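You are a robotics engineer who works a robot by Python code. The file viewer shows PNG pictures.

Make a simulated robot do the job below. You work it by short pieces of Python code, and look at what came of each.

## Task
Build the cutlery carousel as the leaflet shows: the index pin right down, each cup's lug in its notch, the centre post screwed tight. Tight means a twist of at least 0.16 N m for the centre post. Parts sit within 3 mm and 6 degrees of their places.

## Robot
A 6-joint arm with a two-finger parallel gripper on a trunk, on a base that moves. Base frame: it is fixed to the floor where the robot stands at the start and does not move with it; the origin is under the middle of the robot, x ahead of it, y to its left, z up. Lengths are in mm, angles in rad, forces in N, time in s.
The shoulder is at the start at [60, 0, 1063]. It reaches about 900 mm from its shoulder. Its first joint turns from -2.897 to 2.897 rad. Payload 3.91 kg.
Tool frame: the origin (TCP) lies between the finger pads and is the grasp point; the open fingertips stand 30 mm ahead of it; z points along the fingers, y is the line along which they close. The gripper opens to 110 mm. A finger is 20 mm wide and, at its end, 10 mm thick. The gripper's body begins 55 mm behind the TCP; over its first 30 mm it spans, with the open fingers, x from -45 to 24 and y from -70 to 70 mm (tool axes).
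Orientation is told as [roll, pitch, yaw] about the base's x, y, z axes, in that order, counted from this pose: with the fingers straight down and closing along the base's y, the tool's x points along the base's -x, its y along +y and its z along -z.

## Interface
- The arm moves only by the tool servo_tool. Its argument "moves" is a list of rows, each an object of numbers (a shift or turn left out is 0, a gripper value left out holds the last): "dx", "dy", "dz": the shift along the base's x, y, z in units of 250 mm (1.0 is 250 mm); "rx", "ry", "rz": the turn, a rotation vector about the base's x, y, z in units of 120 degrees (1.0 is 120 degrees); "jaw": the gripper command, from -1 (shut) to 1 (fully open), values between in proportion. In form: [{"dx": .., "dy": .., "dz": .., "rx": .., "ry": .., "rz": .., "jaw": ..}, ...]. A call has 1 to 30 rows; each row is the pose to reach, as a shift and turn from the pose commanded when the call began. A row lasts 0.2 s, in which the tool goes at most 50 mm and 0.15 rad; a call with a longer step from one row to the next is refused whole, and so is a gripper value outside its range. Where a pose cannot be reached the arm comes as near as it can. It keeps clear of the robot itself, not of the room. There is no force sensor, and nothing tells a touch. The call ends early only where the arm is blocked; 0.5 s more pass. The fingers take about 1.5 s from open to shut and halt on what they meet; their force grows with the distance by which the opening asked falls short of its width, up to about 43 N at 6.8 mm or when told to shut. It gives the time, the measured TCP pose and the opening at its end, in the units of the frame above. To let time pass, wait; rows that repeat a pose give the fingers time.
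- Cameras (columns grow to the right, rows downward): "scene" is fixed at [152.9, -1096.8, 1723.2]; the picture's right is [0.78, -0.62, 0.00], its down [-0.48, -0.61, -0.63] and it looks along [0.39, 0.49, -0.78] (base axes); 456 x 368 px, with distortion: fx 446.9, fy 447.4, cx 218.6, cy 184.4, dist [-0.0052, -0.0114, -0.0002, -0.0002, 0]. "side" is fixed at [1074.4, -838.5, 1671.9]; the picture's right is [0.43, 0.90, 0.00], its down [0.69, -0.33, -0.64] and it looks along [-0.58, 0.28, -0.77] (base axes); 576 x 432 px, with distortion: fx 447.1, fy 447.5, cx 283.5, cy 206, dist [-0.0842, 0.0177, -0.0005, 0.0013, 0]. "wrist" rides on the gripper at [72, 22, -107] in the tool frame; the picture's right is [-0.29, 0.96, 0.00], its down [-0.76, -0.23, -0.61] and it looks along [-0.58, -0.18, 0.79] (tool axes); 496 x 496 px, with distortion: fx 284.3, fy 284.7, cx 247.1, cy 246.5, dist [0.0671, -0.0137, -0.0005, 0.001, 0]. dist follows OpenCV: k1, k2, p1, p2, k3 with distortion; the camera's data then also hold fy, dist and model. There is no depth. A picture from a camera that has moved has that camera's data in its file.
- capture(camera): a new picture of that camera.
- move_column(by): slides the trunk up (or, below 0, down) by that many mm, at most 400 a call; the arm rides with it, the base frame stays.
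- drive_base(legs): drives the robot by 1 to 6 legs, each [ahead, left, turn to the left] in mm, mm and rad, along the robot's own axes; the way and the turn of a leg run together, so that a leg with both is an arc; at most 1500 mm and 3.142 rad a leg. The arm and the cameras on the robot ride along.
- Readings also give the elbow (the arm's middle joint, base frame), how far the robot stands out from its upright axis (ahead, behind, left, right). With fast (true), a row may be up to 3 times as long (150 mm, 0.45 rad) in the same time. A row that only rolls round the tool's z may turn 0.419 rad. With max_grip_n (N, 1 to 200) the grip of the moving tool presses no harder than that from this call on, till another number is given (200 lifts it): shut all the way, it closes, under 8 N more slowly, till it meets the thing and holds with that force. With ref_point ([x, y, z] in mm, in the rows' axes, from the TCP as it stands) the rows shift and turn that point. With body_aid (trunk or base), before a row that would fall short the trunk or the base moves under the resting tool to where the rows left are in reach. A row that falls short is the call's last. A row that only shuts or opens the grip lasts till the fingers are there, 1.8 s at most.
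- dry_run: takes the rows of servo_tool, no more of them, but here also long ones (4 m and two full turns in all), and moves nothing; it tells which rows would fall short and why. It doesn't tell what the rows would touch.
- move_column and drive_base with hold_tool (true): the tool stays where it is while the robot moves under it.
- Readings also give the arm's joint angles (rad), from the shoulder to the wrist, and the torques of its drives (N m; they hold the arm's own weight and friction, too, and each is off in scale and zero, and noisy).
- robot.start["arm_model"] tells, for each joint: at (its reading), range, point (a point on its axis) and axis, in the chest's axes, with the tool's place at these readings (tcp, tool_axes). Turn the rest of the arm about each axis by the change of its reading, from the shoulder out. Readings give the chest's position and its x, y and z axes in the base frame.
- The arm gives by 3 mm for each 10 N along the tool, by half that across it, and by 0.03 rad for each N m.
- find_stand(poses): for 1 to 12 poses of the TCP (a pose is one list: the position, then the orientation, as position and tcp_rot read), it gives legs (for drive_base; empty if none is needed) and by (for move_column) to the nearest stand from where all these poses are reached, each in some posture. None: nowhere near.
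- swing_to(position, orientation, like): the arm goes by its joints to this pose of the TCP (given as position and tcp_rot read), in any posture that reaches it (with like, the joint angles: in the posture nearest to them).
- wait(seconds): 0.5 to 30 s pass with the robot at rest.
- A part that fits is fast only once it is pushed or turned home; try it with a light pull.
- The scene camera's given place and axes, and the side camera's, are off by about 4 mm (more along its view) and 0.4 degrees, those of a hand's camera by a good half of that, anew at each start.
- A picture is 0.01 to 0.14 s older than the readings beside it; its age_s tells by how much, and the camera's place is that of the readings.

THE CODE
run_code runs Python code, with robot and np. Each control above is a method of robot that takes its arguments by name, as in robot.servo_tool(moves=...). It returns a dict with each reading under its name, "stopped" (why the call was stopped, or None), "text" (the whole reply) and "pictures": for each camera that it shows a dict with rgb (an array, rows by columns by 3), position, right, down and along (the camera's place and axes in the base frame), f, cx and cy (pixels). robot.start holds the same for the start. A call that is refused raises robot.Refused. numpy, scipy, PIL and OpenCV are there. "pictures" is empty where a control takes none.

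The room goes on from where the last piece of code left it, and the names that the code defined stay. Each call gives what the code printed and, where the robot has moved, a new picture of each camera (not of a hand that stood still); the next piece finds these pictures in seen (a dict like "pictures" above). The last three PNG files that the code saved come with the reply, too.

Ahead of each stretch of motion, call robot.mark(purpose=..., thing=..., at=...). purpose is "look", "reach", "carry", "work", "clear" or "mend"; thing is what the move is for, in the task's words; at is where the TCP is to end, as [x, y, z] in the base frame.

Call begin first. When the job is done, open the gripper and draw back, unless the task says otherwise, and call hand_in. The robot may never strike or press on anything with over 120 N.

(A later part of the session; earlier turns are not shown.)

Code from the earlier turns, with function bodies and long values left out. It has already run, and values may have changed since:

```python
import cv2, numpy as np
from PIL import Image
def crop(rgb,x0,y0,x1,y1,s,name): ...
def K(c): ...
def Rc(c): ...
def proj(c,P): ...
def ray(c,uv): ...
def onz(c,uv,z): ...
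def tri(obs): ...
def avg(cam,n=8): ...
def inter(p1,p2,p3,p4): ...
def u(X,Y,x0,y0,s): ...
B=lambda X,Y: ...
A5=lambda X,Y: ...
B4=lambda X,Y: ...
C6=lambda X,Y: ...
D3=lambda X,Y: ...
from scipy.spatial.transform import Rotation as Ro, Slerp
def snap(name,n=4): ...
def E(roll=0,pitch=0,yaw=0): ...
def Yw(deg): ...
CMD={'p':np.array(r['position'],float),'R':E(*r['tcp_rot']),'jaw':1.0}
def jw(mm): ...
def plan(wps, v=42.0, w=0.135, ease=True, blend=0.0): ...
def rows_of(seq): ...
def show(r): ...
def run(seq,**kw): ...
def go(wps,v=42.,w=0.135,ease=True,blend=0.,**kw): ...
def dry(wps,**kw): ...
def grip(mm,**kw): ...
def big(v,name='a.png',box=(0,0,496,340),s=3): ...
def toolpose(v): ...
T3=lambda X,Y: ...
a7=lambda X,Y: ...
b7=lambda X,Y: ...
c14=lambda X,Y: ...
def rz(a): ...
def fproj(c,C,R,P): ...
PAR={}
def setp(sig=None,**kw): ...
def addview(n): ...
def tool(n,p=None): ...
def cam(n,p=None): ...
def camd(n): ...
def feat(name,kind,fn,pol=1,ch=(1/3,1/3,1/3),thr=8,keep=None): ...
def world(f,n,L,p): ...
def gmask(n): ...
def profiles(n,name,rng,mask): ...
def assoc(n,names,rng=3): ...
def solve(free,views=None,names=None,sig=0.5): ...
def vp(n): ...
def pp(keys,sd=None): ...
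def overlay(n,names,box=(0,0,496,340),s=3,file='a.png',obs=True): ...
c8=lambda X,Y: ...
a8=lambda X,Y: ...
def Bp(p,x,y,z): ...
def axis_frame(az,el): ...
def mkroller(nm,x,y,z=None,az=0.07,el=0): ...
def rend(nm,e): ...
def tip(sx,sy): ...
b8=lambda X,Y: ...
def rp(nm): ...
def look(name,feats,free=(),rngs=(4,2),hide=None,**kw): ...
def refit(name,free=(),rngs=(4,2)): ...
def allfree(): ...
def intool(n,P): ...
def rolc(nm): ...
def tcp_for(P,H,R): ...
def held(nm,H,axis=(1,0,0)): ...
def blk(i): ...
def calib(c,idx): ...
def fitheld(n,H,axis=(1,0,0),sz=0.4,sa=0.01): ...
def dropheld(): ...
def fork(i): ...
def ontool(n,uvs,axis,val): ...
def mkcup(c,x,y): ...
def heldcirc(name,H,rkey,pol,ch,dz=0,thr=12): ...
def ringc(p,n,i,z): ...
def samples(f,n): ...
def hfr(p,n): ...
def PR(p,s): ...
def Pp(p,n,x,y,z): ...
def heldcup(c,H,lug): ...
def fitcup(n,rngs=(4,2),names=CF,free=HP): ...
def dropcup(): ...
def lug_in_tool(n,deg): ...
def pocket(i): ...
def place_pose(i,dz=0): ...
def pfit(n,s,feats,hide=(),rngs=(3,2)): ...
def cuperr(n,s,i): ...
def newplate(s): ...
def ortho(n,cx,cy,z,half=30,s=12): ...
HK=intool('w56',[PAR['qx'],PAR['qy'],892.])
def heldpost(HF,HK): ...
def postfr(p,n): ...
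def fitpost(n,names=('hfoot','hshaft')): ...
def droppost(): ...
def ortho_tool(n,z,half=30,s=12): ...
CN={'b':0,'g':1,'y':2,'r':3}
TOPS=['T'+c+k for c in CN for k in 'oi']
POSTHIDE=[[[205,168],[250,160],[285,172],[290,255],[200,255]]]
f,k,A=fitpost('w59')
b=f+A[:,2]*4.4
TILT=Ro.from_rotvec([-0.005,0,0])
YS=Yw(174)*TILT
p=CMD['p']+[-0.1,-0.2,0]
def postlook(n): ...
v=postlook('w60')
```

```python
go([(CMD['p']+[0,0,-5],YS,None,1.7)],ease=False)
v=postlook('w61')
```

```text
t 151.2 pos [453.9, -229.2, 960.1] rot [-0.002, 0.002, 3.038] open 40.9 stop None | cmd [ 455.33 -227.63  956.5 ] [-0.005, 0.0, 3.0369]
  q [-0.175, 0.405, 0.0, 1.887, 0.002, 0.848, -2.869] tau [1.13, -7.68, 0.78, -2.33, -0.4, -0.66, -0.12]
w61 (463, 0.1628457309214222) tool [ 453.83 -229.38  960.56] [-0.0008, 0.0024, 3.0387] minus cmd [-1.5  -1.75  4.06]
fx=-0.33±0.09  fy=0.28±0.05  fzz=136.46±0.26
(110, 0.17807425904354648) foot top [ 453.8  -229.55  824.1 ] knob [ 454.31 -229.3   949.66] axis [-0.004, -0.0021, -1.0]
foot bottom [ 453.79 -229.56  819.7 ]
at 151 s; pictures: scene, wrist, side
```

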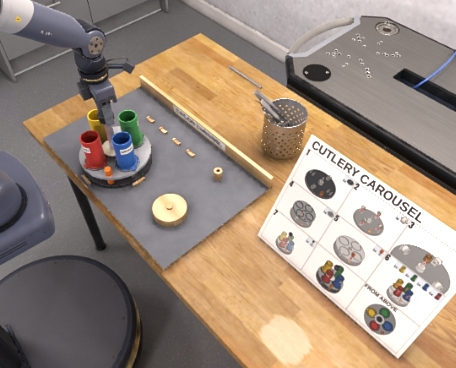

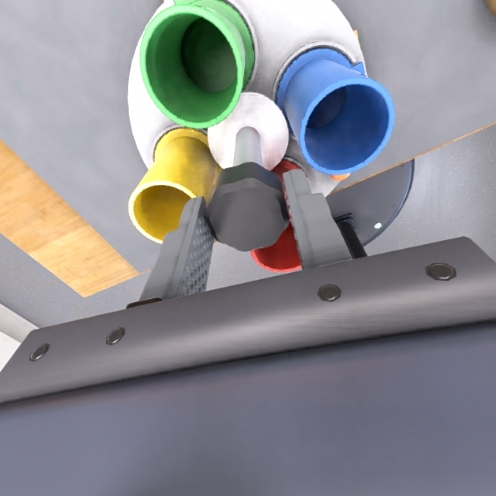

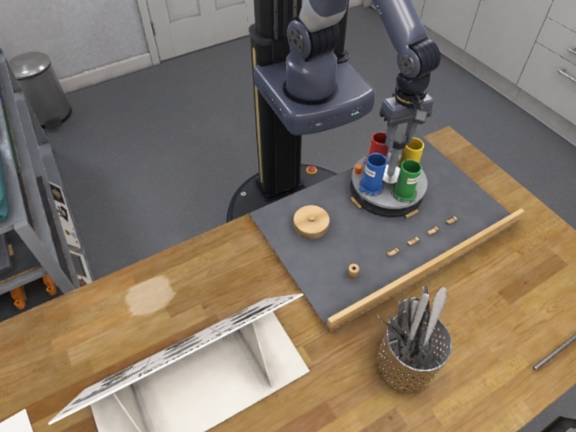

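```python
robot.mark(purpose='work',thing='screw the centre post tight',at=[454,-230,955])
def roll(deg,step=0.33,jaw=None,**kw):
    # turn about the hand's own axis; deg>0 is clockwise seen from above
    a=np.radians(deg); n=max(1,int(np.ceil(abs(a)/step)))
    if n>3: n+=1; st=np.ones(n); st[0]=st[-1]=.5
    else: st=np.ones(n)
    ts=np.cumsum(st)/st.sum()
    return [(CMD['p'].copy(),CMD['R']*Ro.from_rotvec([0,0,-a*t]),CMD['jaw'] if jaw is None else jw(jaw)) for t in ts]
r=run(roll(160),max_grip_n=15)
v=postlook('w62')
Image.fromarray(np.hstack([ortho_tool(n,HK[2]) for n in ('w61','w62')])).save('a.png')
```

```text
t 153.6 pos [454.0, -229.5, 959.1] rot [-0.001, -0.004, 0.251] open 41.5 stop None | cmd [ 455.33 -227.63  956.5 ] [0.0047, -0.0017, 0.2443]
  q [-0.176, 0.403, 0.0, 1.888, 0.002, 0.845, -0.079] tau [-0.16, -9.53, 0.55, -2.69, 0.22, -0.77, -0.01]
w62 (427, 0.3520488340875234) tool [ 453.97 -229.91  959.89] [0.0013, -0.0037, 0.2542] minus cmd [-1.36 -2.28  3.39]
fx=0.49±0.12  fy=0.10±0.06  fzz=136.52±0.26
(94, 0.18094882986311892) foot top [ 453.92 -229.65  823.37] knob [ 453.6  -230.12  948.99] axis [0.0025, 0.0038, -1.0]
foot bottom [ 453.93 -229.63  818.97]
at 154 s; pictures: scene, wrist, side, a.png
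```

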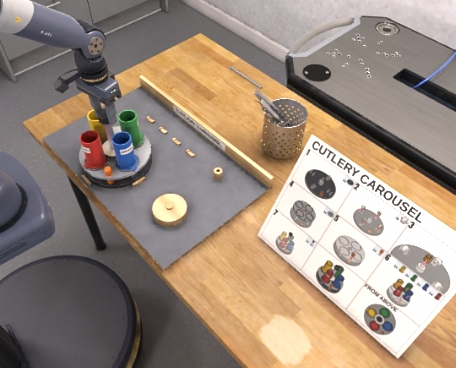

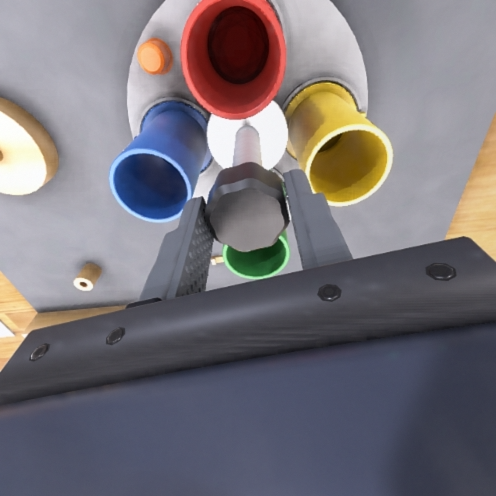

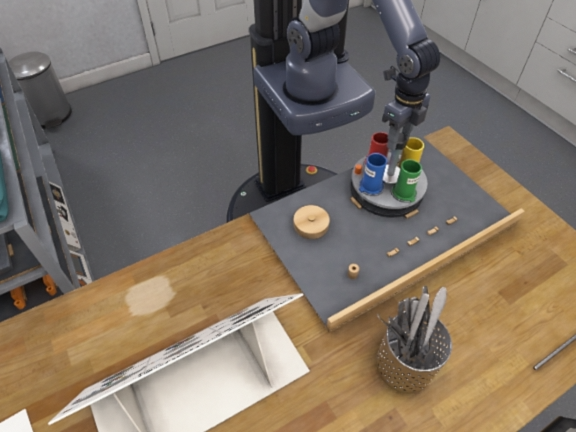

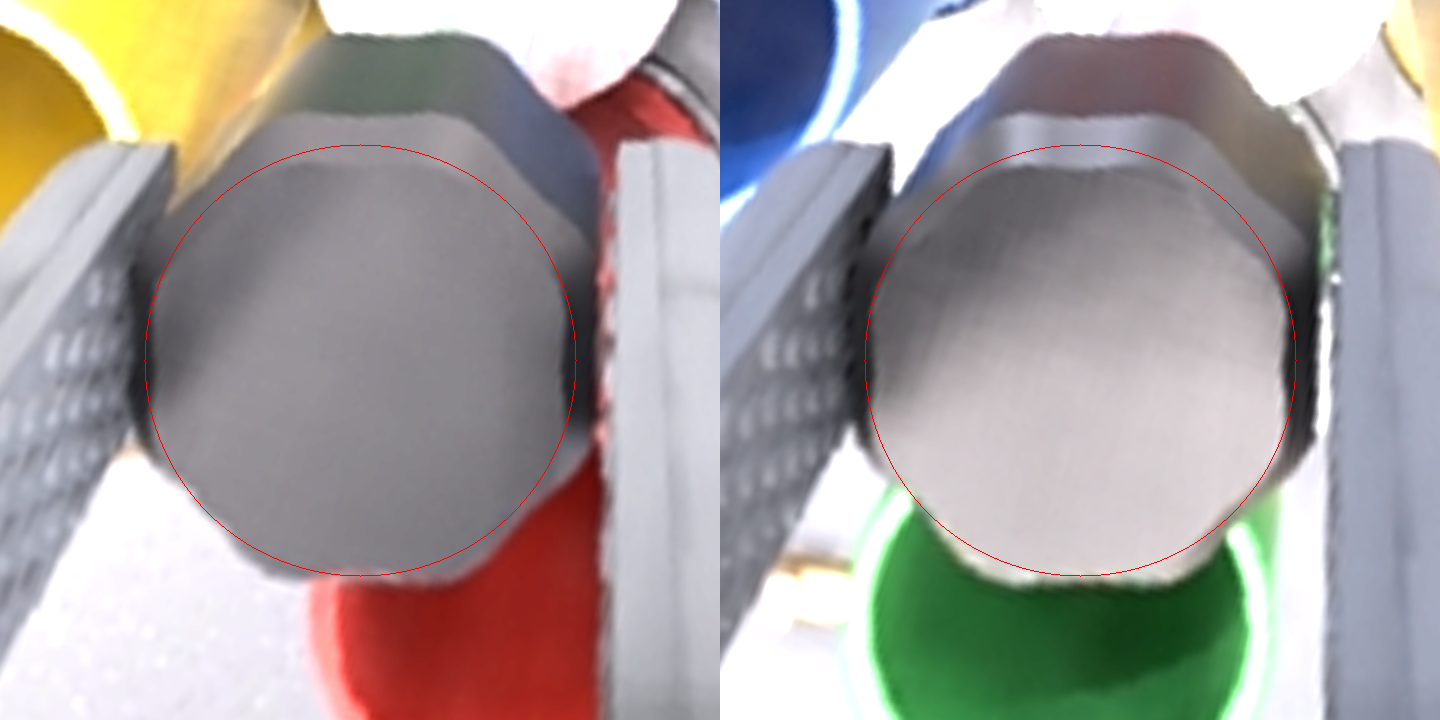

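```python
robot.mark(purpose='work',thing='screw the centre post tight',at=[454,-229.5,958])
r=run(roll(160))
print(r['joint torques'],r['joint angles'],r['position'],r['opening'])
v=postlook('w63')
from PIL import Image
Image.fromarray(np.hstack([ortho_tool('w62',HK[2]),ortho_tool('w63',HK[2])])).save('knob.png')
```

```text
t 155.9 pos [453.6, -229.7, 958.6] rot [-0.001, 0.006, -2.544] open 41.3 stop None | cmd [ 455.33 -227.63  956.5 ] [-0.0038, 0.0032, -2.5482]
  q [-0.173, 0.405, 0.0, 1.89, 0.005, 0.84, 2.71] tau [1.16, -10.33, 0.67, -2.52, -0.38, -0.58, -0.05]
[1.16, -10.33, 0.67, -2.52, -0.38, -0.58, -0.05] [-0.173, 0.405, 0.0, 1.89, 0.005, 0.84, 2.71] [453.6, -229.7, 958.6] 41.3
w63 (469, 0.2258148977920887) tool [ 453.71 -229.54  959.35] [0.0004, 0.0048, -2.54] minus cmd [-1.62 -1.91  2.85]
fx=-0.52±0.10  fy=-0.05±0.06  fzz=136.51±0.26
(101, 0.14866539929819106) foot top [ 453.82 -229.46  822.84] knob [ 454.06 -229.16  948.45] axis [-0.0019, -0.0024, -1.0]
foot bottom [ 453.82 -229.47  818.44]
at 156 s; pictures: scene, wrist, side, knob.png
```

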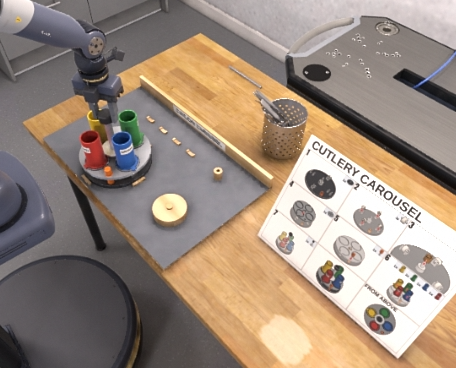

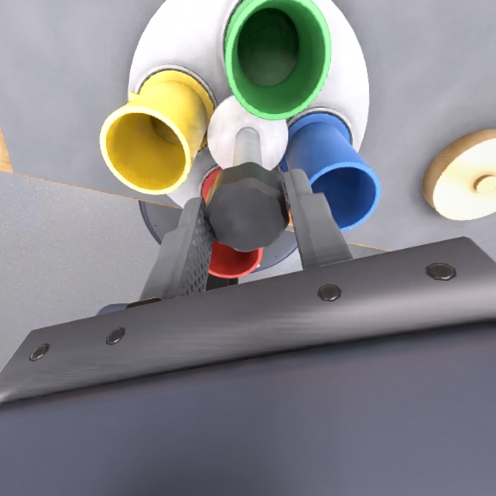

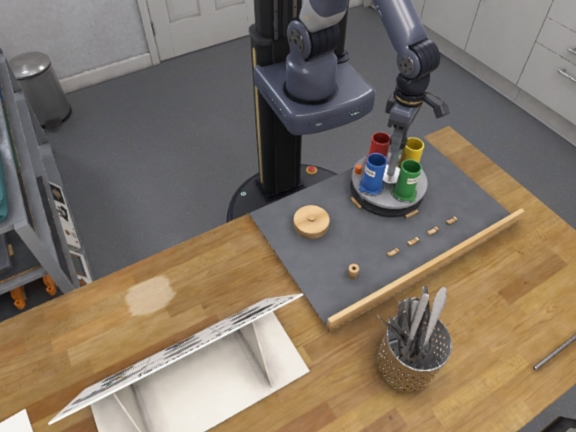

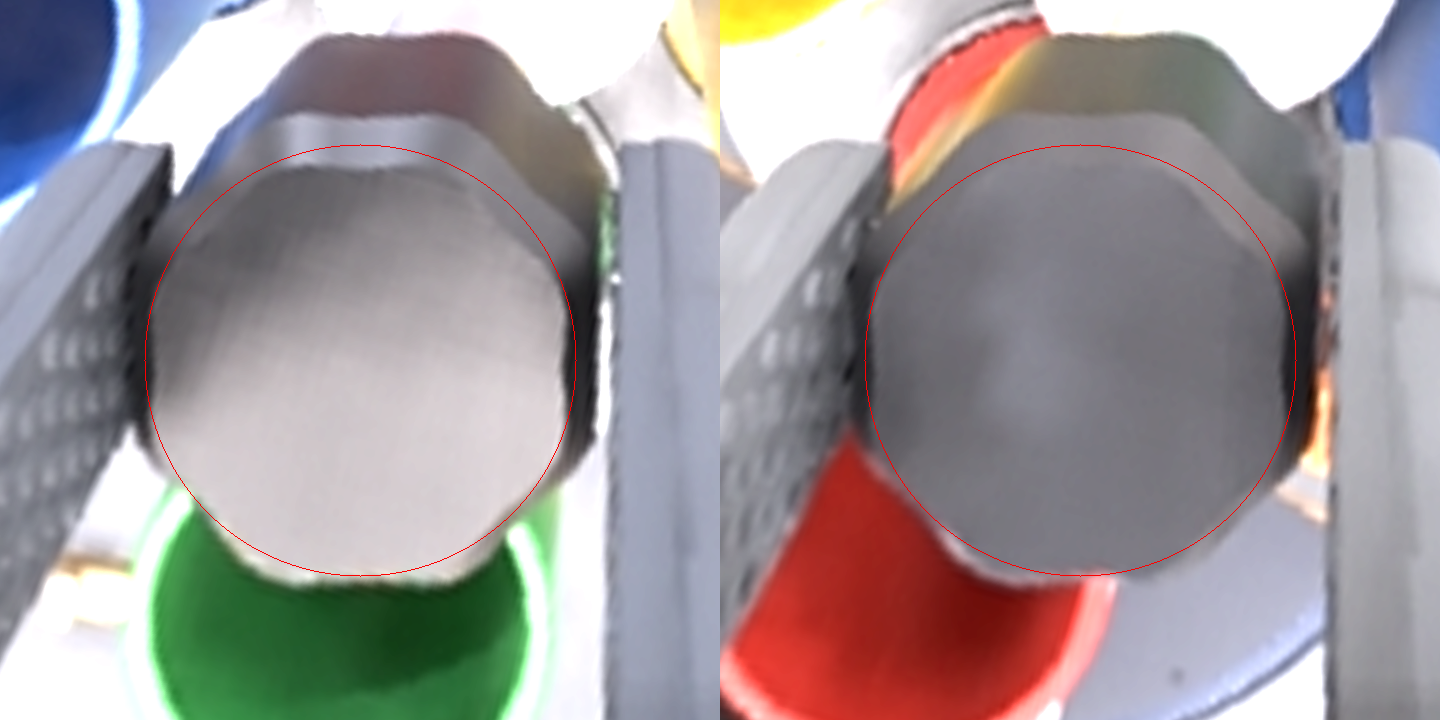

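```python
def back(deg=315,g=8,op=56):
    seq=[(CMD['p'].copy(),CMD['R'],jw(op))]+roll(-deg,step=0.41,jaw=op)
    seq.append((seq[-1][0].copy(),seq[-1][1],jw(0)))
    return run(seq,max_grip_n=g)
def stroke(deg,dz,step=0.36):
    p=CMD['p']+np.array([0,0,-dz])
    rs=roll(deg,step=step)
    seq=([(p.copy(),CMD['R'],CMD['jaw'])] if dz else [])+[(p.copy(),R,j) for _,R,j in rs]
    return run(seq)
robot.mark(purpose='work',thing='screw the centre post tight',at=[454,-229.5,956])
r=back()
v=postlook('w64')
```

```text
t 161.0 pos [454.3, -230.5, 956.7] rot [-0.004, -0.002, 2.948] open 41.3 stop None | cmd [ 455.33 -227.63  956.5 ] [-0.005, -0.0004, 2.9496]
  q [-0.175, 0.412, 0.0, 1.887, 0.005, 0.841, -2.784] tau [-0.93, -11.65, 0.95, -2.86, 0.76, -0.13, -0.13]
w64 (444, 0.15592244562050595) tool [ 454.54 -229.44  957.15] [-0.0032, -0.0021, 2.9497] minus cmd [-0.79 -1.81  0.65]
fx=-0.93±0.10  fy=0.56±0.06  fzz=136.17±0.27
(111, 0.19770326943376415) foot top [ 453.33 -229.33  820.99] knob [ 454.99 -229.37  946.25] axis [-0.0133, 0.0003, -0.9999]
foot bottom [ 453.27 -229.33  816.59]
at 161 s; pictures: scene, wrist, side
```

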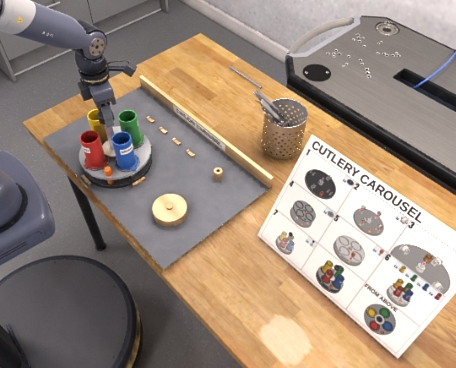

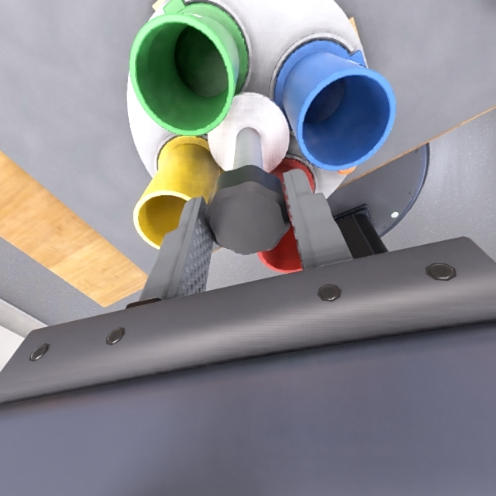

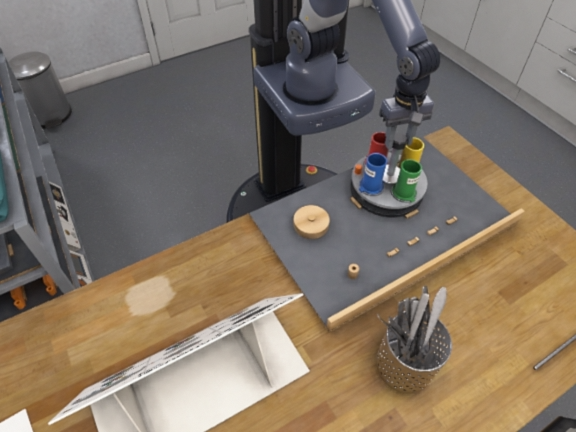

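```python
print(HK)
Image.fromarray(np.hstack([ortho_tool('w63',HK[2]),ortho_tool('w64',HK[2])])).save('knob.png')
Image.fromarray(np.hstack([ortho_tool('w63',136.5,half=36,s=10),ortho_tool('w64',136.5,half=36,s=10)])).save('foot.png')
```

```text
[ 0.45 -0.12 10.9 ]
at 161 s; pictures: knob.png, foot.png
```

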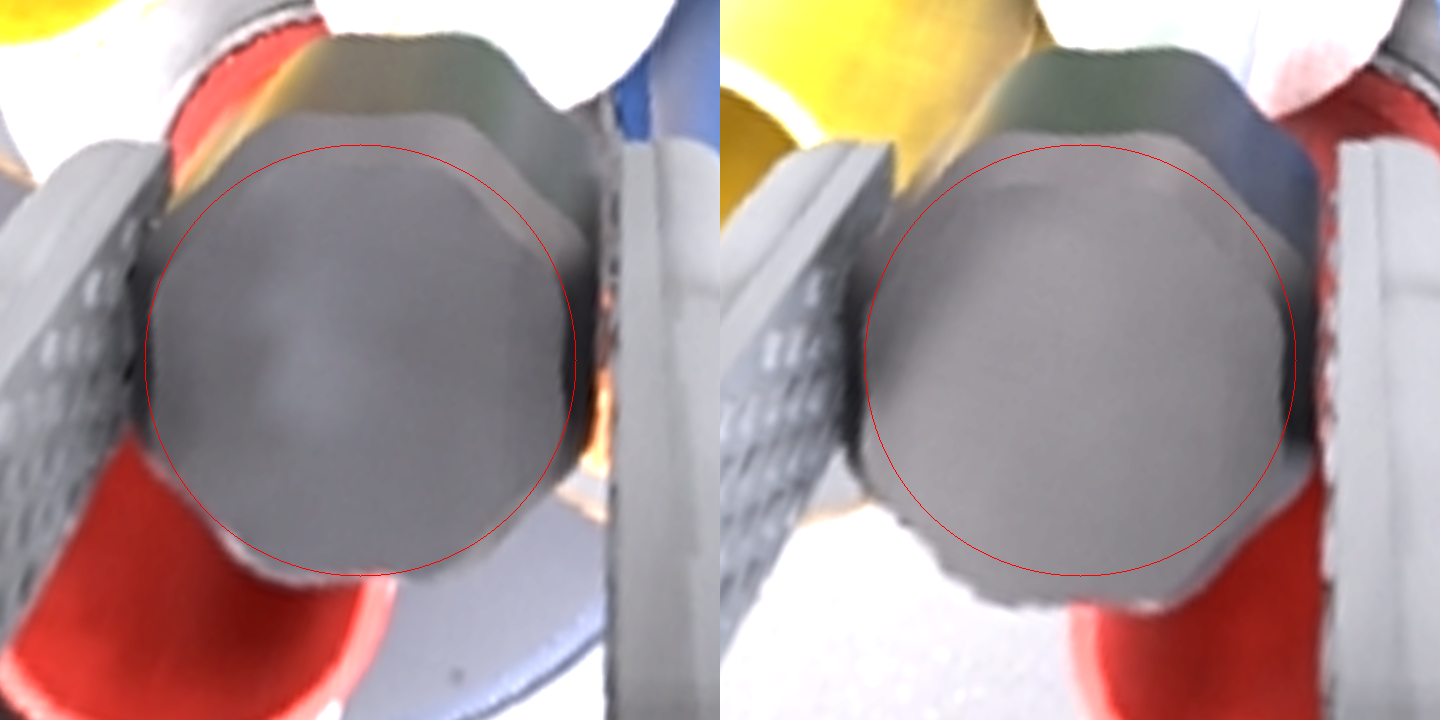

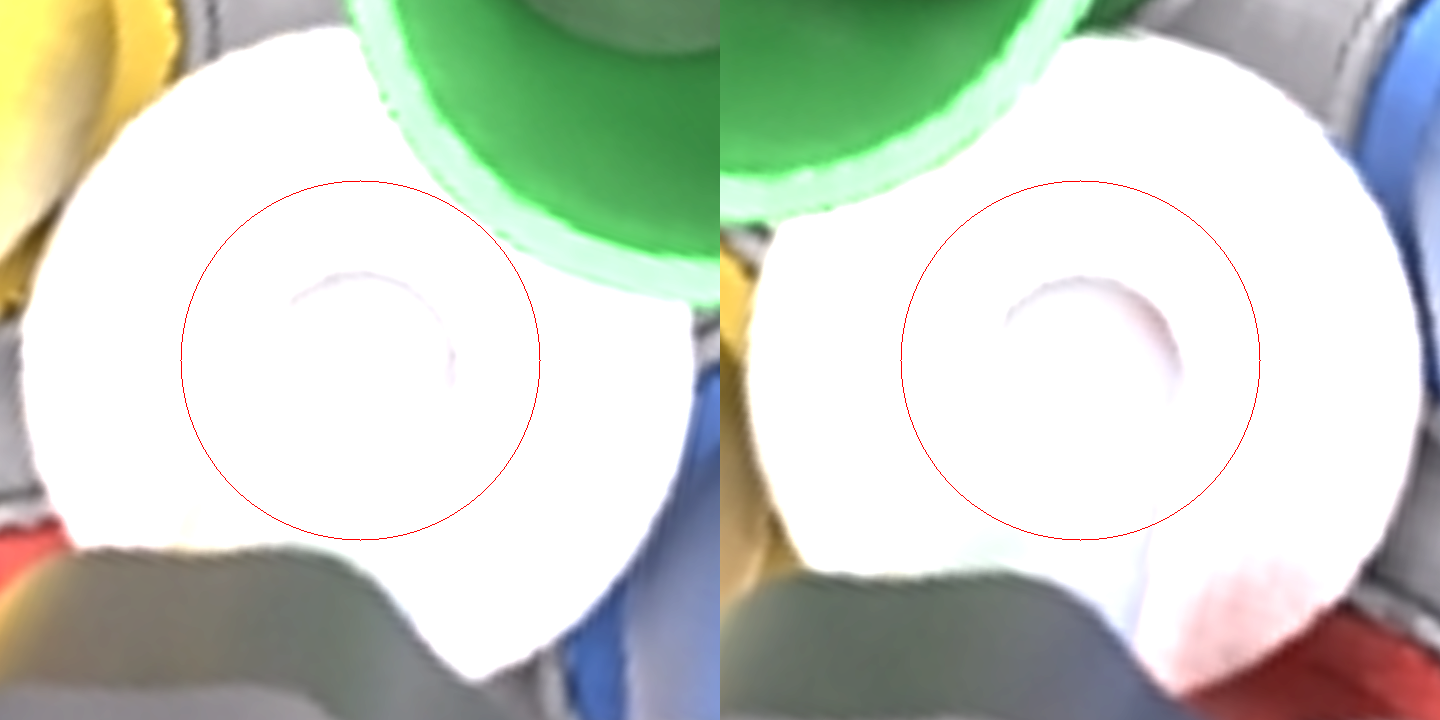

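```python
r=stroke(315,1.5)
v=look('w65',TOPS+['plate'],plate='14',hide=POSTHIDE); v['hide']=[]
Image.fromarray(np.hstack([ortho_tool('w64',8.8),ortho_tool('w65',8.8)])).save('knob.png')
```

```text
t 165.0 pos [454.6, -228.0, 955.0] rot [0.0, 0.003, -2.545] open 41.2 stop None | cmd [ 455.33 -227.63  955.  ] [-0.0038, 0.0032, -2.5482]
  q [-0.176, 0.414, 0.0, 1.89, 0.002, 0.834, 2.714] tau [0.55, -11.0, 0.6, -2.34, 0.0, 0.23, -0.11]
w65 (444, 0.2604155531355081) tool [ 454.13 -229.14  955.83] [0.0003, 0.0019, -2.5382] minus cmd [-1.2  -1.51  0.83]
at 165 s; pictures: scene, wrist, side, knob.png
```

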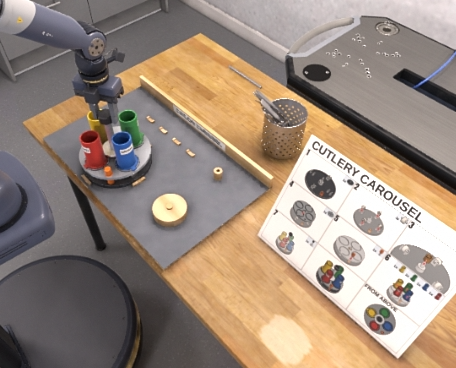

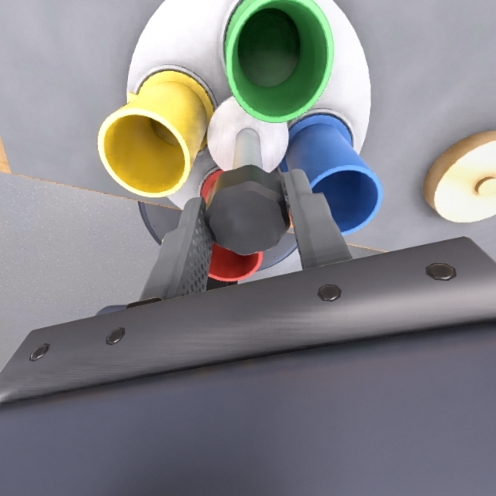

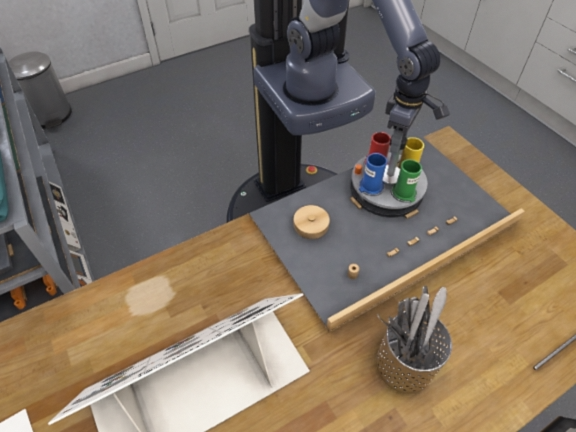

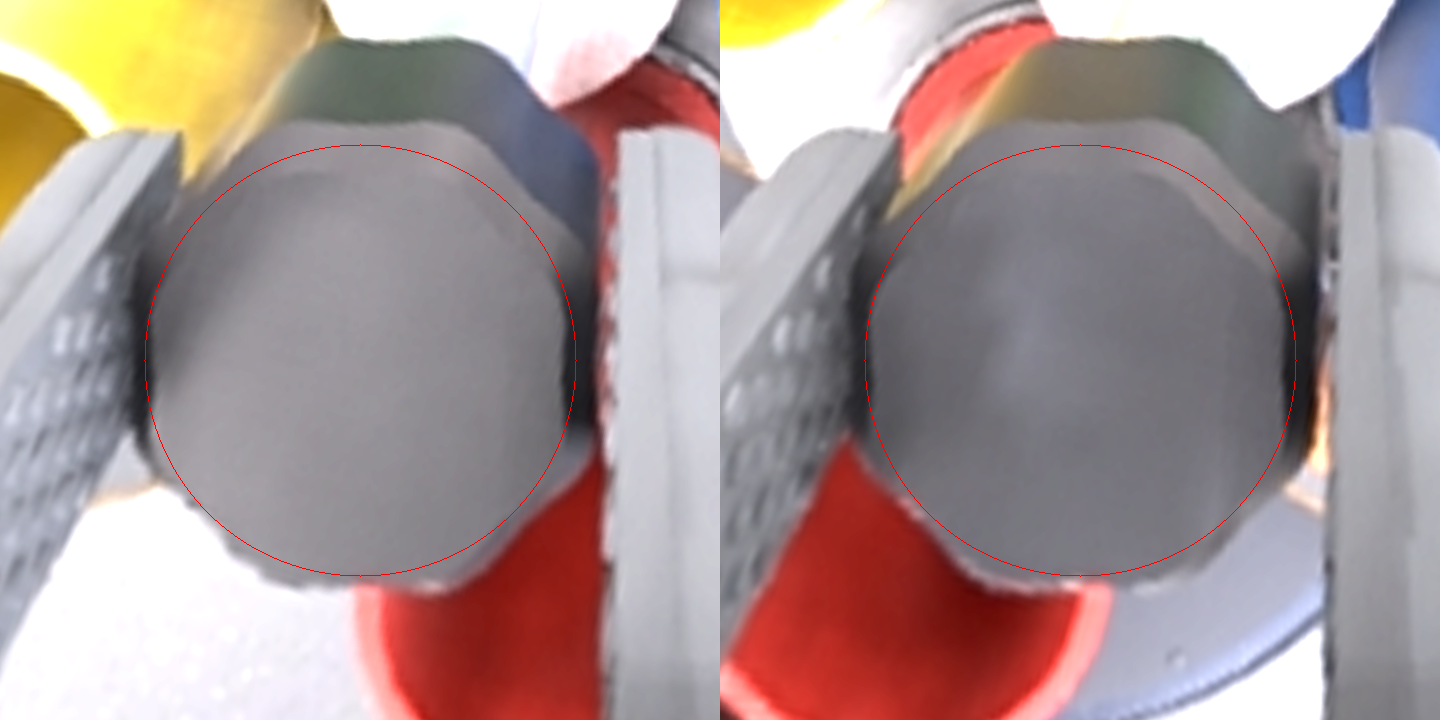

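```python
robot.mark(purpose='work',thing='screw the centre post tight',at=[454,-229.5,954])
r0=back()
v=look('w66',TOPS+['plate'],plate='14',hide=POSTHIDE); v['hide']=[]
r=stroke(315,1.5)
v=look('w67',TOPS+['plate'],plate='14',hide=POSTHIDE); v['hide']=[]
Image.fromarray(np.hstack([ortho_tool('w66',8.8),ortho_tool('w67',8.8)])).save('knob.png')
```

```text
t 170.1 pos [454.7, -228.4, 954.9] rot [-0.001, -0.001, 2.954] open 41.6 stop None | cmd [ 455.33 -227.63  955.  ] [-0.005, -0.0004, 2.9496]
  q [-0.175, 0.415, 0.0, 1.888, 0.003, 0.838, -2.787] tau [0.13, -11.55, 0.38, -2.58, 0.1, -0.01, -0.12]
w66 (446, 0.1612620289198779) tool [ 454.28 -229.43  955.67] [-0.0006, -0.0009, 2.9549] minus cmd [-1.05 -1.79  0.67]
t 174.1 pos [454.5, -229.1, 954.2] rot [-0.003, 0.007, -2.546] open 41.6 stop None | cmd [ 455.33 -227.63  953.5 ] [-0.0038, 0.0032, -2.5482]
  q [-0.173, 0.417, 0.0, 1.894, 0.009, 0.826, 2.709] tau [-0.28, -10.54, 0.47, -3.17, 0.3, -0.29, -0.07]
w67 (446, 0.2103568747047743) tool [ 453.89 -229.43  953.87] [-0.0029, 0.006, -2.5428] minus cmd [-1.44 -1.79  0.37]
at 174 s; pictures: scene, wrist, side, knob.png
```

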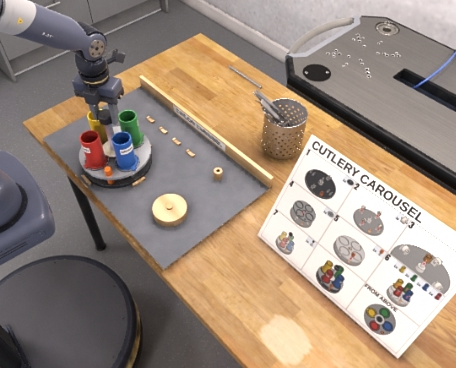

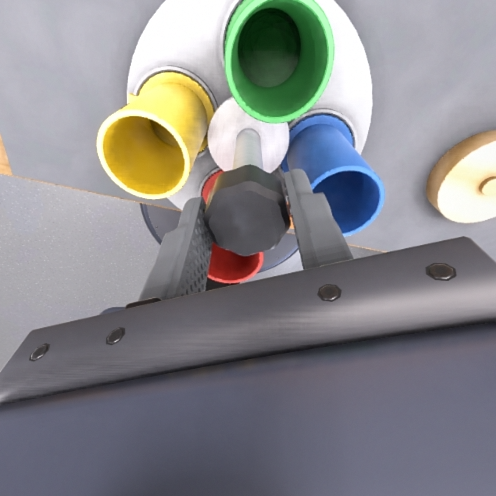

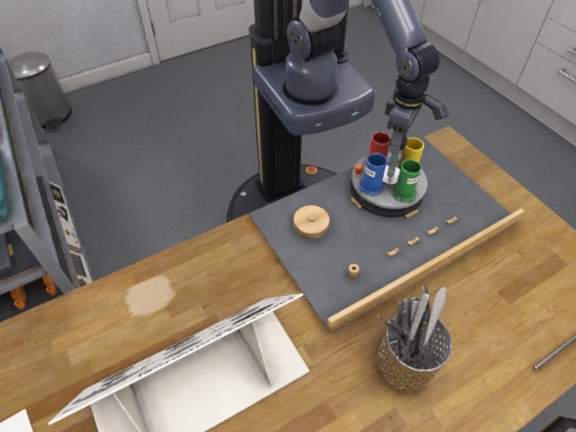

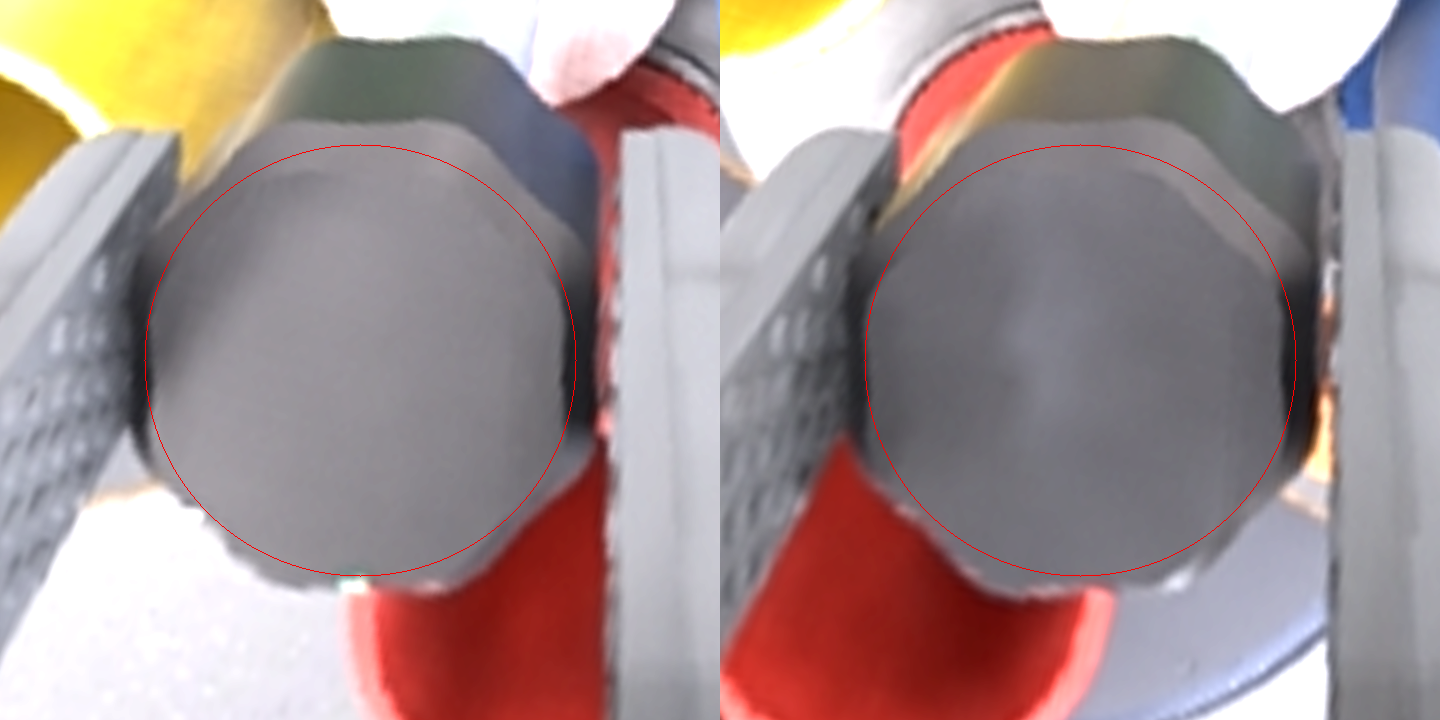

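```python
robot.mark(purpose='work',thing='screw the centre post tight',at=[454,-229.5,952.5])
r0=back()
v=look('w68',TOPS+['plate'],plate='14',hide=POSTHIDE); v['hide']=[]
done=0
for i,(a,dz) in enumerate([(90,1.2),(45,0),(45,0),(45,0),(45,0),(45,0)]):
    r=stroke(a,dz,step=0.3); done+=a
    if r['joint torques'][6]>0.02: break
print('turned',done)
v=look('w69',TOPS+['plate'],plate='14',hide=POSTHIDE); v['hide']=[]
Image.fromarray(np.hstack([ortho_tool('w68',8.8),ortho_tool('w69',8.8)])).save('knob.png')
```

```text
t 179.2 pos [454.2, -229.2, 954.0] rot [0.002, -0.001, 2.955] open 41.3 stop None | cmd [ 455.33 -227.63  953.5 ] [-0.005, -0.0004, 2.9496]
  q [-0.175, 0.422, 0.0, 1.888, 0.002, 0.833, -2.786] tau [0.1, -11.8, 0.57, -3.08, 0.34, -0.31, -0.14]
w68 (447, 0.15907916856155782) tool [ 454.8  -229.39  953.55] [0.0011, -0.0014, 2.9552] minus cmd [-0.53 -1.76  0.05]
t 181.2 pos [454.2, -229.8, 952.8] rot [-0.002, 0.0, 1.382] open 41.3 stop None | cmd [ 455.33 -227.63  952.3 ] [0.0004, -0.005, 1.3788]
  q [-0.175, 0.419, 0.0, 1.894, -0.002, 0.826, -1.211] tau [-0.73, -10.91, 0.72, -3.17, 0.5, -0.35, 0.01]
t 182.1 pos [454.1, -229.3, 952.5] rot [0.002, 0.003, 0.595] open 41.3 stop None | cmd [ 455.33 -227.63  952.3 ] [0.0038, -0.0032, 0.5934]
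  q [-0.175, 0.422, 0.0, 1.89, 0.002, 0.833, -0.428] tau [0.36, -10.91, 0.41, -3.76, 0.13, -0.75, 0.0]
t 183.1 pos [454.1, -229.8, 954.4] rot [0.003, 0.005, -0.186] open 41.3 stop None | cmd [ 455.33 -227.63  952.3 ] [0.005, 0.0004, -0.192]
  q [-0.175, 0.424, 0.0, 1.89, 0.005, 0.833, 0.353] tau [0.26, -10.73, 0.28, -3.59, 0.0, -0.77, -0.18]
t 184.1 pos [454.3, -229.7, 954.1] rot [-0.001, 0.008, -0.979] open 41.3 stop None | cmd [ 455.33 -227.63  952.3 ] [0.0032, 0.0038, -0.9774]
  q [-0.173, 0.424, 0.0, 1.892, 0.01, 0.829, 1.14] tau [0.79, -11.18, 0.38, -3.33, -0.21, -0.54, -0.06]
t 185.0 pos [454.5, -229.6, 953.9] rot [0.0, 0.006, -1.767] open 41.3 stop None | cmd [ 455.33 -227.63  952.3 ] [-0.0004, 0.005, -1.7628]
  q [-0.175, 0.422, 0.0, 1.894, 0.009, 0.824, 1.929] tau [-0.24, -11.73, 0.62, -3.21, 0.45, -0.34, -0.09]
t 186.0 pos [454.4, -228.9, 952.3] rot [-0.003, 0.001, -2.549] open 41.3 stop None | cmd [ 455.33 -227.63  952.3 ] [-0.0038, 0.0032, -2.5482]
  q [-0.175, 0.424, 0.0, 1.892, 0.005, 0.826, 2.716] tau [0.02, -12.6, 0.44, -4.34, -0.09, -0.62, -0.07]
turned 315
w69 (435, 0.18880795332332573) tool [ 454.12 -229.38  952.04] [-0.0027, 0.0005, -2.546] minus cmd [-1.21 -1.75 -0.26]
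at 186 s; pictures: scene, wrist, side, knob.png
```

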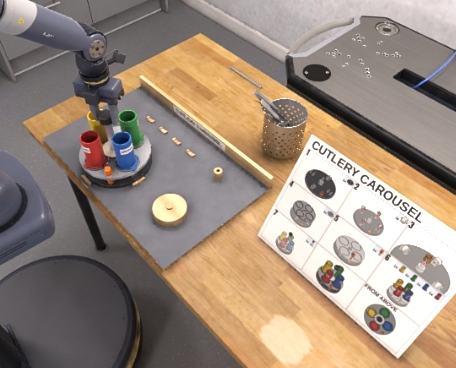

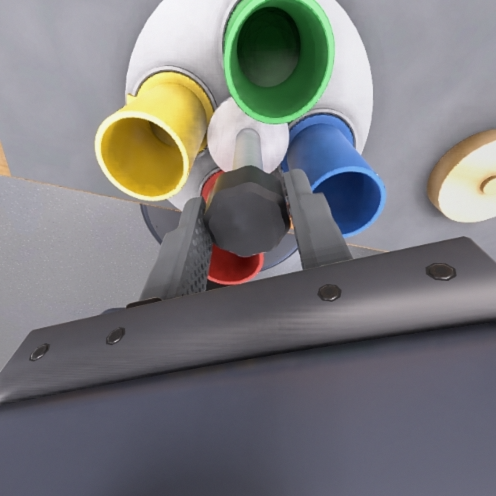

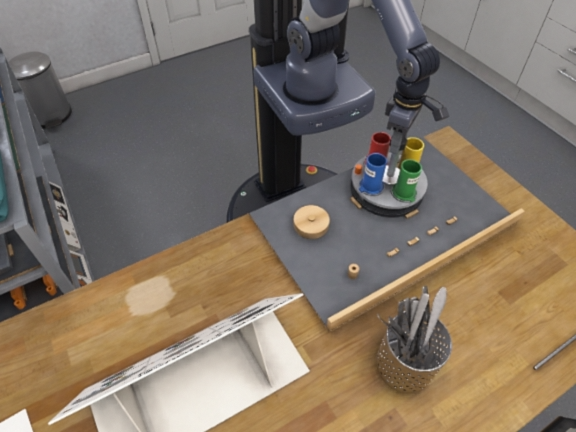

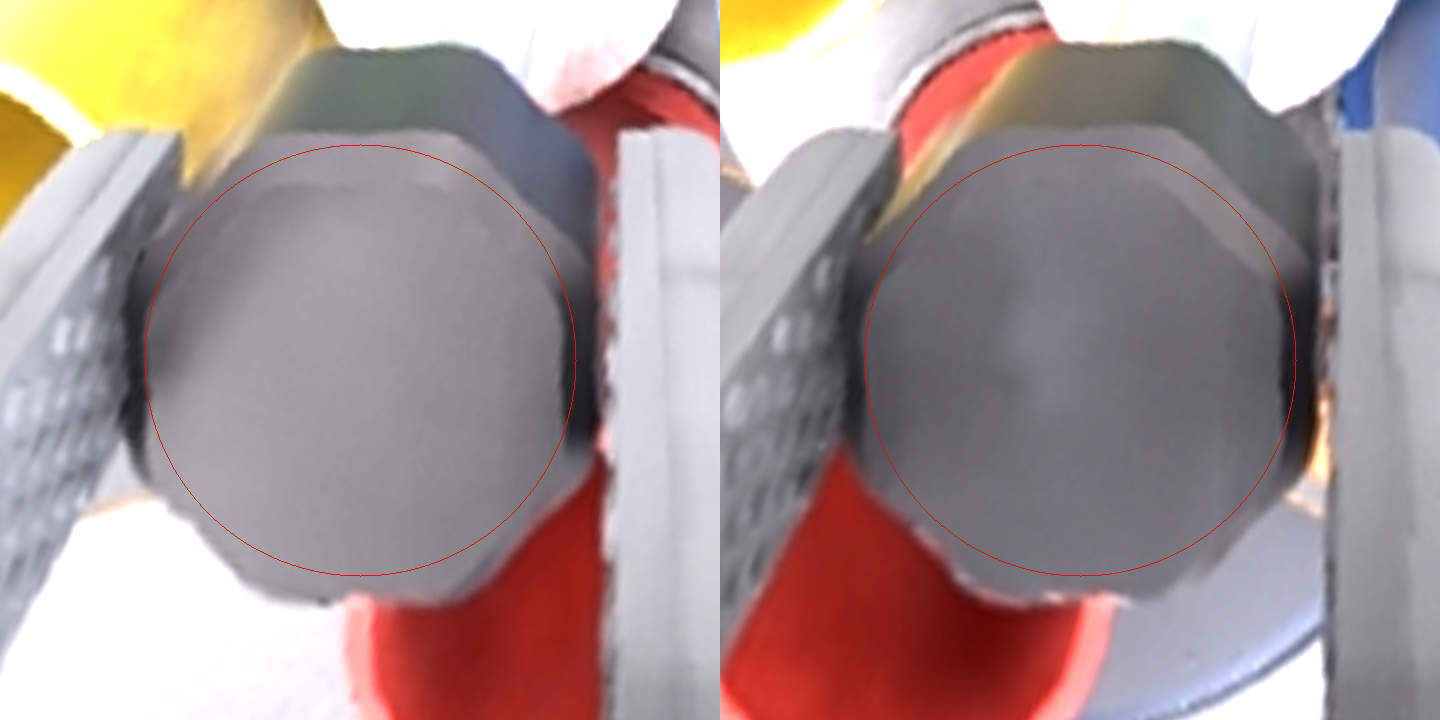

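```python
robot.mark(purpose='work',thing='screw the centre post tight',at=[454,-229.5,951.5])
r0=back()
v=look('w70',TOPS+['plate'],plate='14',hide=POSTHIDE); v['hide']=[]
done=0
for i,(a,dz) in enumerate([(50,1.3),(50,0),(50,0),(50,0),(50,0),(50,0)]):
    r=stroke(a,dz,step=0.3); done+=a
    if r['joint torques'][6]>0.03: break
print('turned',done)
v=look('w71',TOPS+['plate'],plate='14',hide=POSTHIDE); v['hide']=[]
Image.fromarray(np.hstack([ortho_tool('w70',8.8),ortho_tool('w71',8.8)])).save('knob.png')
```

```text
t 191.7 pos [454.8, -229.6, 953.3] rot [-0.004, 0.0, 2.952] open 41.6 stop None | cmd [ 455.33 -227.63  952.3 ] [-0.005, -0.0004, 2.9496]
  q [-0.176, 0.422, 0.0, 1.892, 0.003, 0.826, -2.784] tau [-0.81, -11.14, 0.46, -2.88, 0.76, 0.02, -0.11]
w70 (442, 0.16480985300149362) tool [ 454.42 -229.42  952.76] [-0.0025, 0.0004, 2.953] minus cmd [-0.91 -1.79  0.46]
t 192.9 pos [454.4, -230.0, 953.1] rot [-0.001, 0.003, 2.081] open 41.6 stop None | cmd [ 455.33 -227.63  951.  ] [-0.0029, -0.0041, 2.0769]
  q [-0.176, 0.422, 0.0, 1.894, -0.003, 0.824, -1.906] tau [-1.65, -10.41, 0.31, -2.48, 0.61, -0.23, -0.01]
t 193.9 pos [454.8, -230.2, 953.1] rot [0.001, 0.001, 1.211] open 41.6 stop None | cmd [ 455.33 -227.63  951.  ] [0.0013, -0.0048, 1.2043]
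  q [-0.176, 0.424, 0.0, 1.89, -0.002, 0.829, -1.038] tau [-1.03, -11.28, 1.01, -3.68, 0.81, -0.69, -0.07]
t 194.9 pos [454.5, -229.9, 952.8] rot [0.001, 0.003, 0.339] open 41.6 stop None | cmd [ 455.33 -227.63  951.  ] [0.0045, -0.0021, 0.3316]
  q [-0.175, 0.424, 0.0, 1.892, 0.003, 0.826, -0.171] tau [0.4, -10.08, 0.45, -3.17, -0.08, -0.77, -0.03]
t 195.9 pos [455.1, -229.3, 952.3] rot [-0.001, 0.008, -0.538] open 41.0 stop None | cmd [ 455.33 -227.63  951.  ] [0.0045, 0.0021, -0.541]
  q [-0.173, 0.429, 0.0, 1.887, 0.005, 0.831, 0.702] tau [-0.67, -10.76, 0.78, -2.92, 0.64, -0.18, 0.0]
t 196.9 pos [453.8, -229.3, 951.1] rot [-0.002, 0.004, -1.407] open 41.8 stop None | cmd [ 455.33 -227.63  951.  ] [0.0013, 0.0048, -1.4137]
  q [-0.175, 0.426, 0.0, 1.892, 0.005, 0.824, 1.574] tau [-0.01, -11.29, 0.64, -3.17, 0.42, -0.53, 0.11]
turned 250
w71 (451, 0.24443568915094543) tool [ 454.06 -229.97  951.28] [-0.0023, 0.0041, -1.406] minus cmd [-1.27 -2.34  0.28]
at 197 s; pictures: scene, wrist, side, knob.png
```

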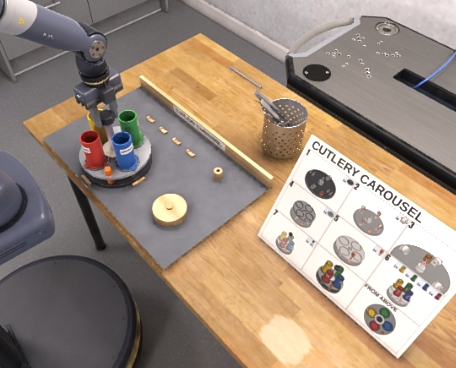

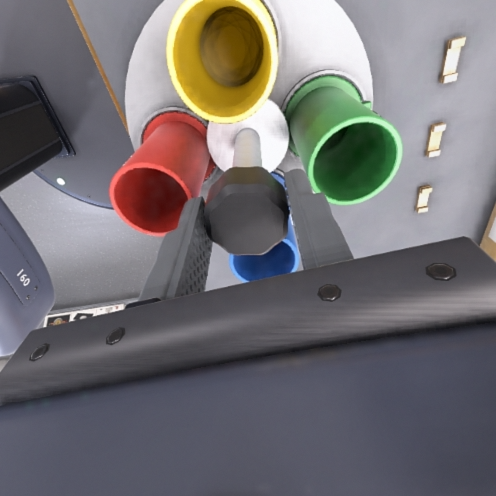

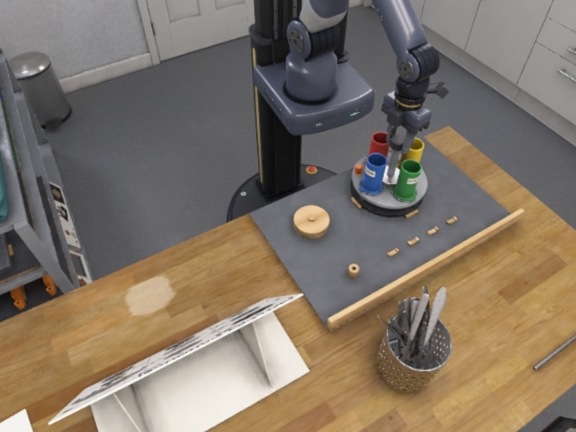

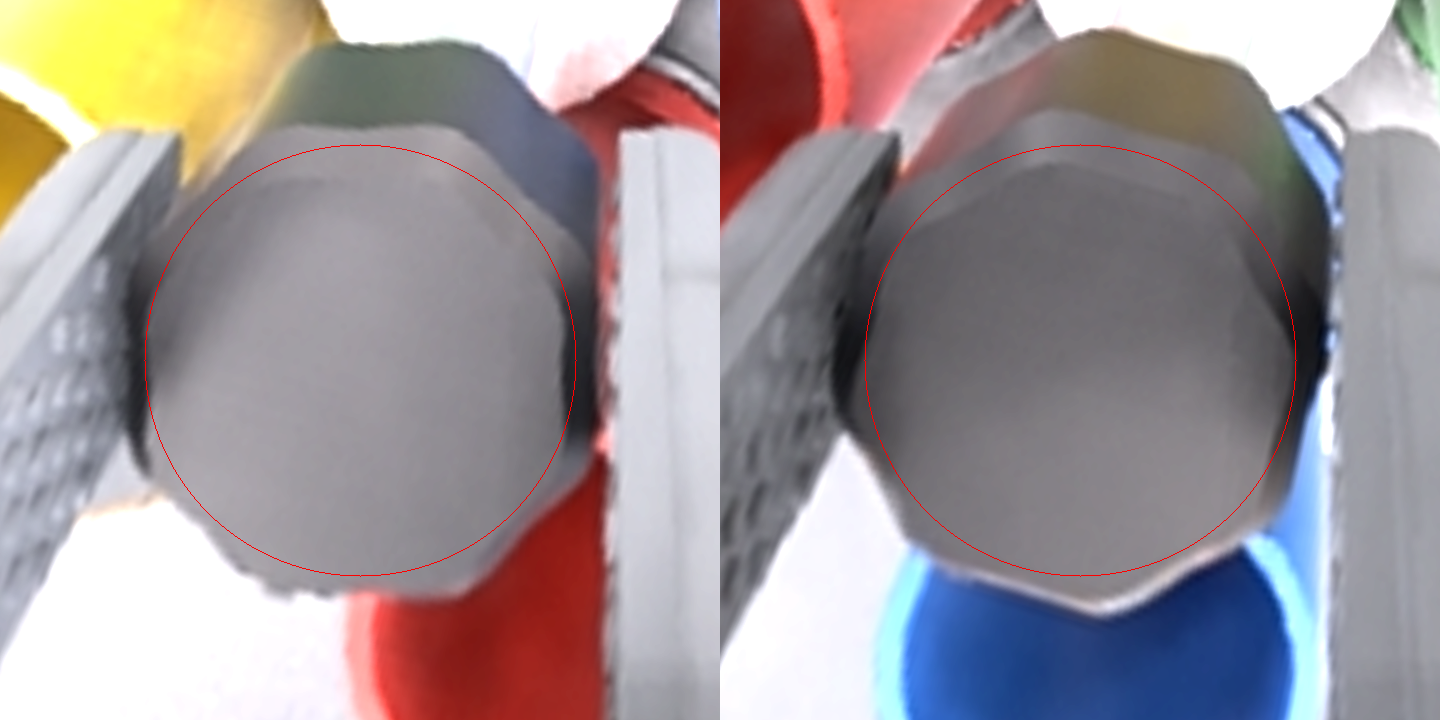

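```python
def taus(n=8):
    T=[];Y=[]
    for i in range(n):
        c=robot.capture(camera='wrist'); T.append(c['joint torques'][6]); Y.append(c['tcp_rot'][2])
    print('tau7',T,'mean',np.mean(T).round(3),'yaw',Y,'clock',c['clock']); return np.mean(T)
taus(6)
```

```text
Traceback (most recent call last):
  File "code98", line 6, in <module>
    taus(6)
    ~~~~^^^
  File "code98", line 4, in taus
    c=robot.capture(camera='wrist'); T.append(c['joint torques'][6]); Y.append(c['tcp_rot'][2])
                                              ~^^^^^^^^^^^^^^^^^
KeyError: 'joint torques'
at 197 s; pictures: none, as the robot has not moved
```

```python
robot.mark(purpose='work',thing='screw the centre post tight',at=[454,-229.5,951])
seq=[(CMD['p'].copy(),CMD['R'],CMD['jaw'])]+roll(22,step=0.085)
r=run(seq,max_grip_n=14)
T=[r['joint torques'][6]]
for i in range(3):
    w_=robot.wait(seconds=0.5); T.append(w_['joint torques'][6])
print(T,np.mean(T),w_['tcp_rot'],w_['opening'])
v=look('w72',TOPS+['plate'],plate='14',hide=POSTHIDE); v['hide']=[]
Image.fromarray(np.hstack([ortho_tool('w71',8.8),ortho_tool('w72',8.8)])).save('knob.png')
```

```text
t 198.6 pos [453.8, -229.2, 951.2] rot [-0.001, 0.007, -1.793] open 41.7 stop None | cmd [ 455.33 -227.63  951.  ] [-0.0006, 0.005, -1.7977]
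  q [-0.173, 0.424, 0.0, 1.894, 0.01, 0.822, 1.955] tau [0.33, -11.56, 0.44, -2.88, 0.3, -0.29, 0.01]
[0.01, -0.01, -0.01, 0.02] 0.0025 [-0.001, 0.007, -1.795] 41.4
w72 (436, 0.16508969628556633) tool [ 453.93 -229.77  951.18] [-0.002, 0.0059, -1.7931] minus cmd [-1.4  -2.14  0.18]
at 200 s; pictures: scene, wrist, side, knob.png
```

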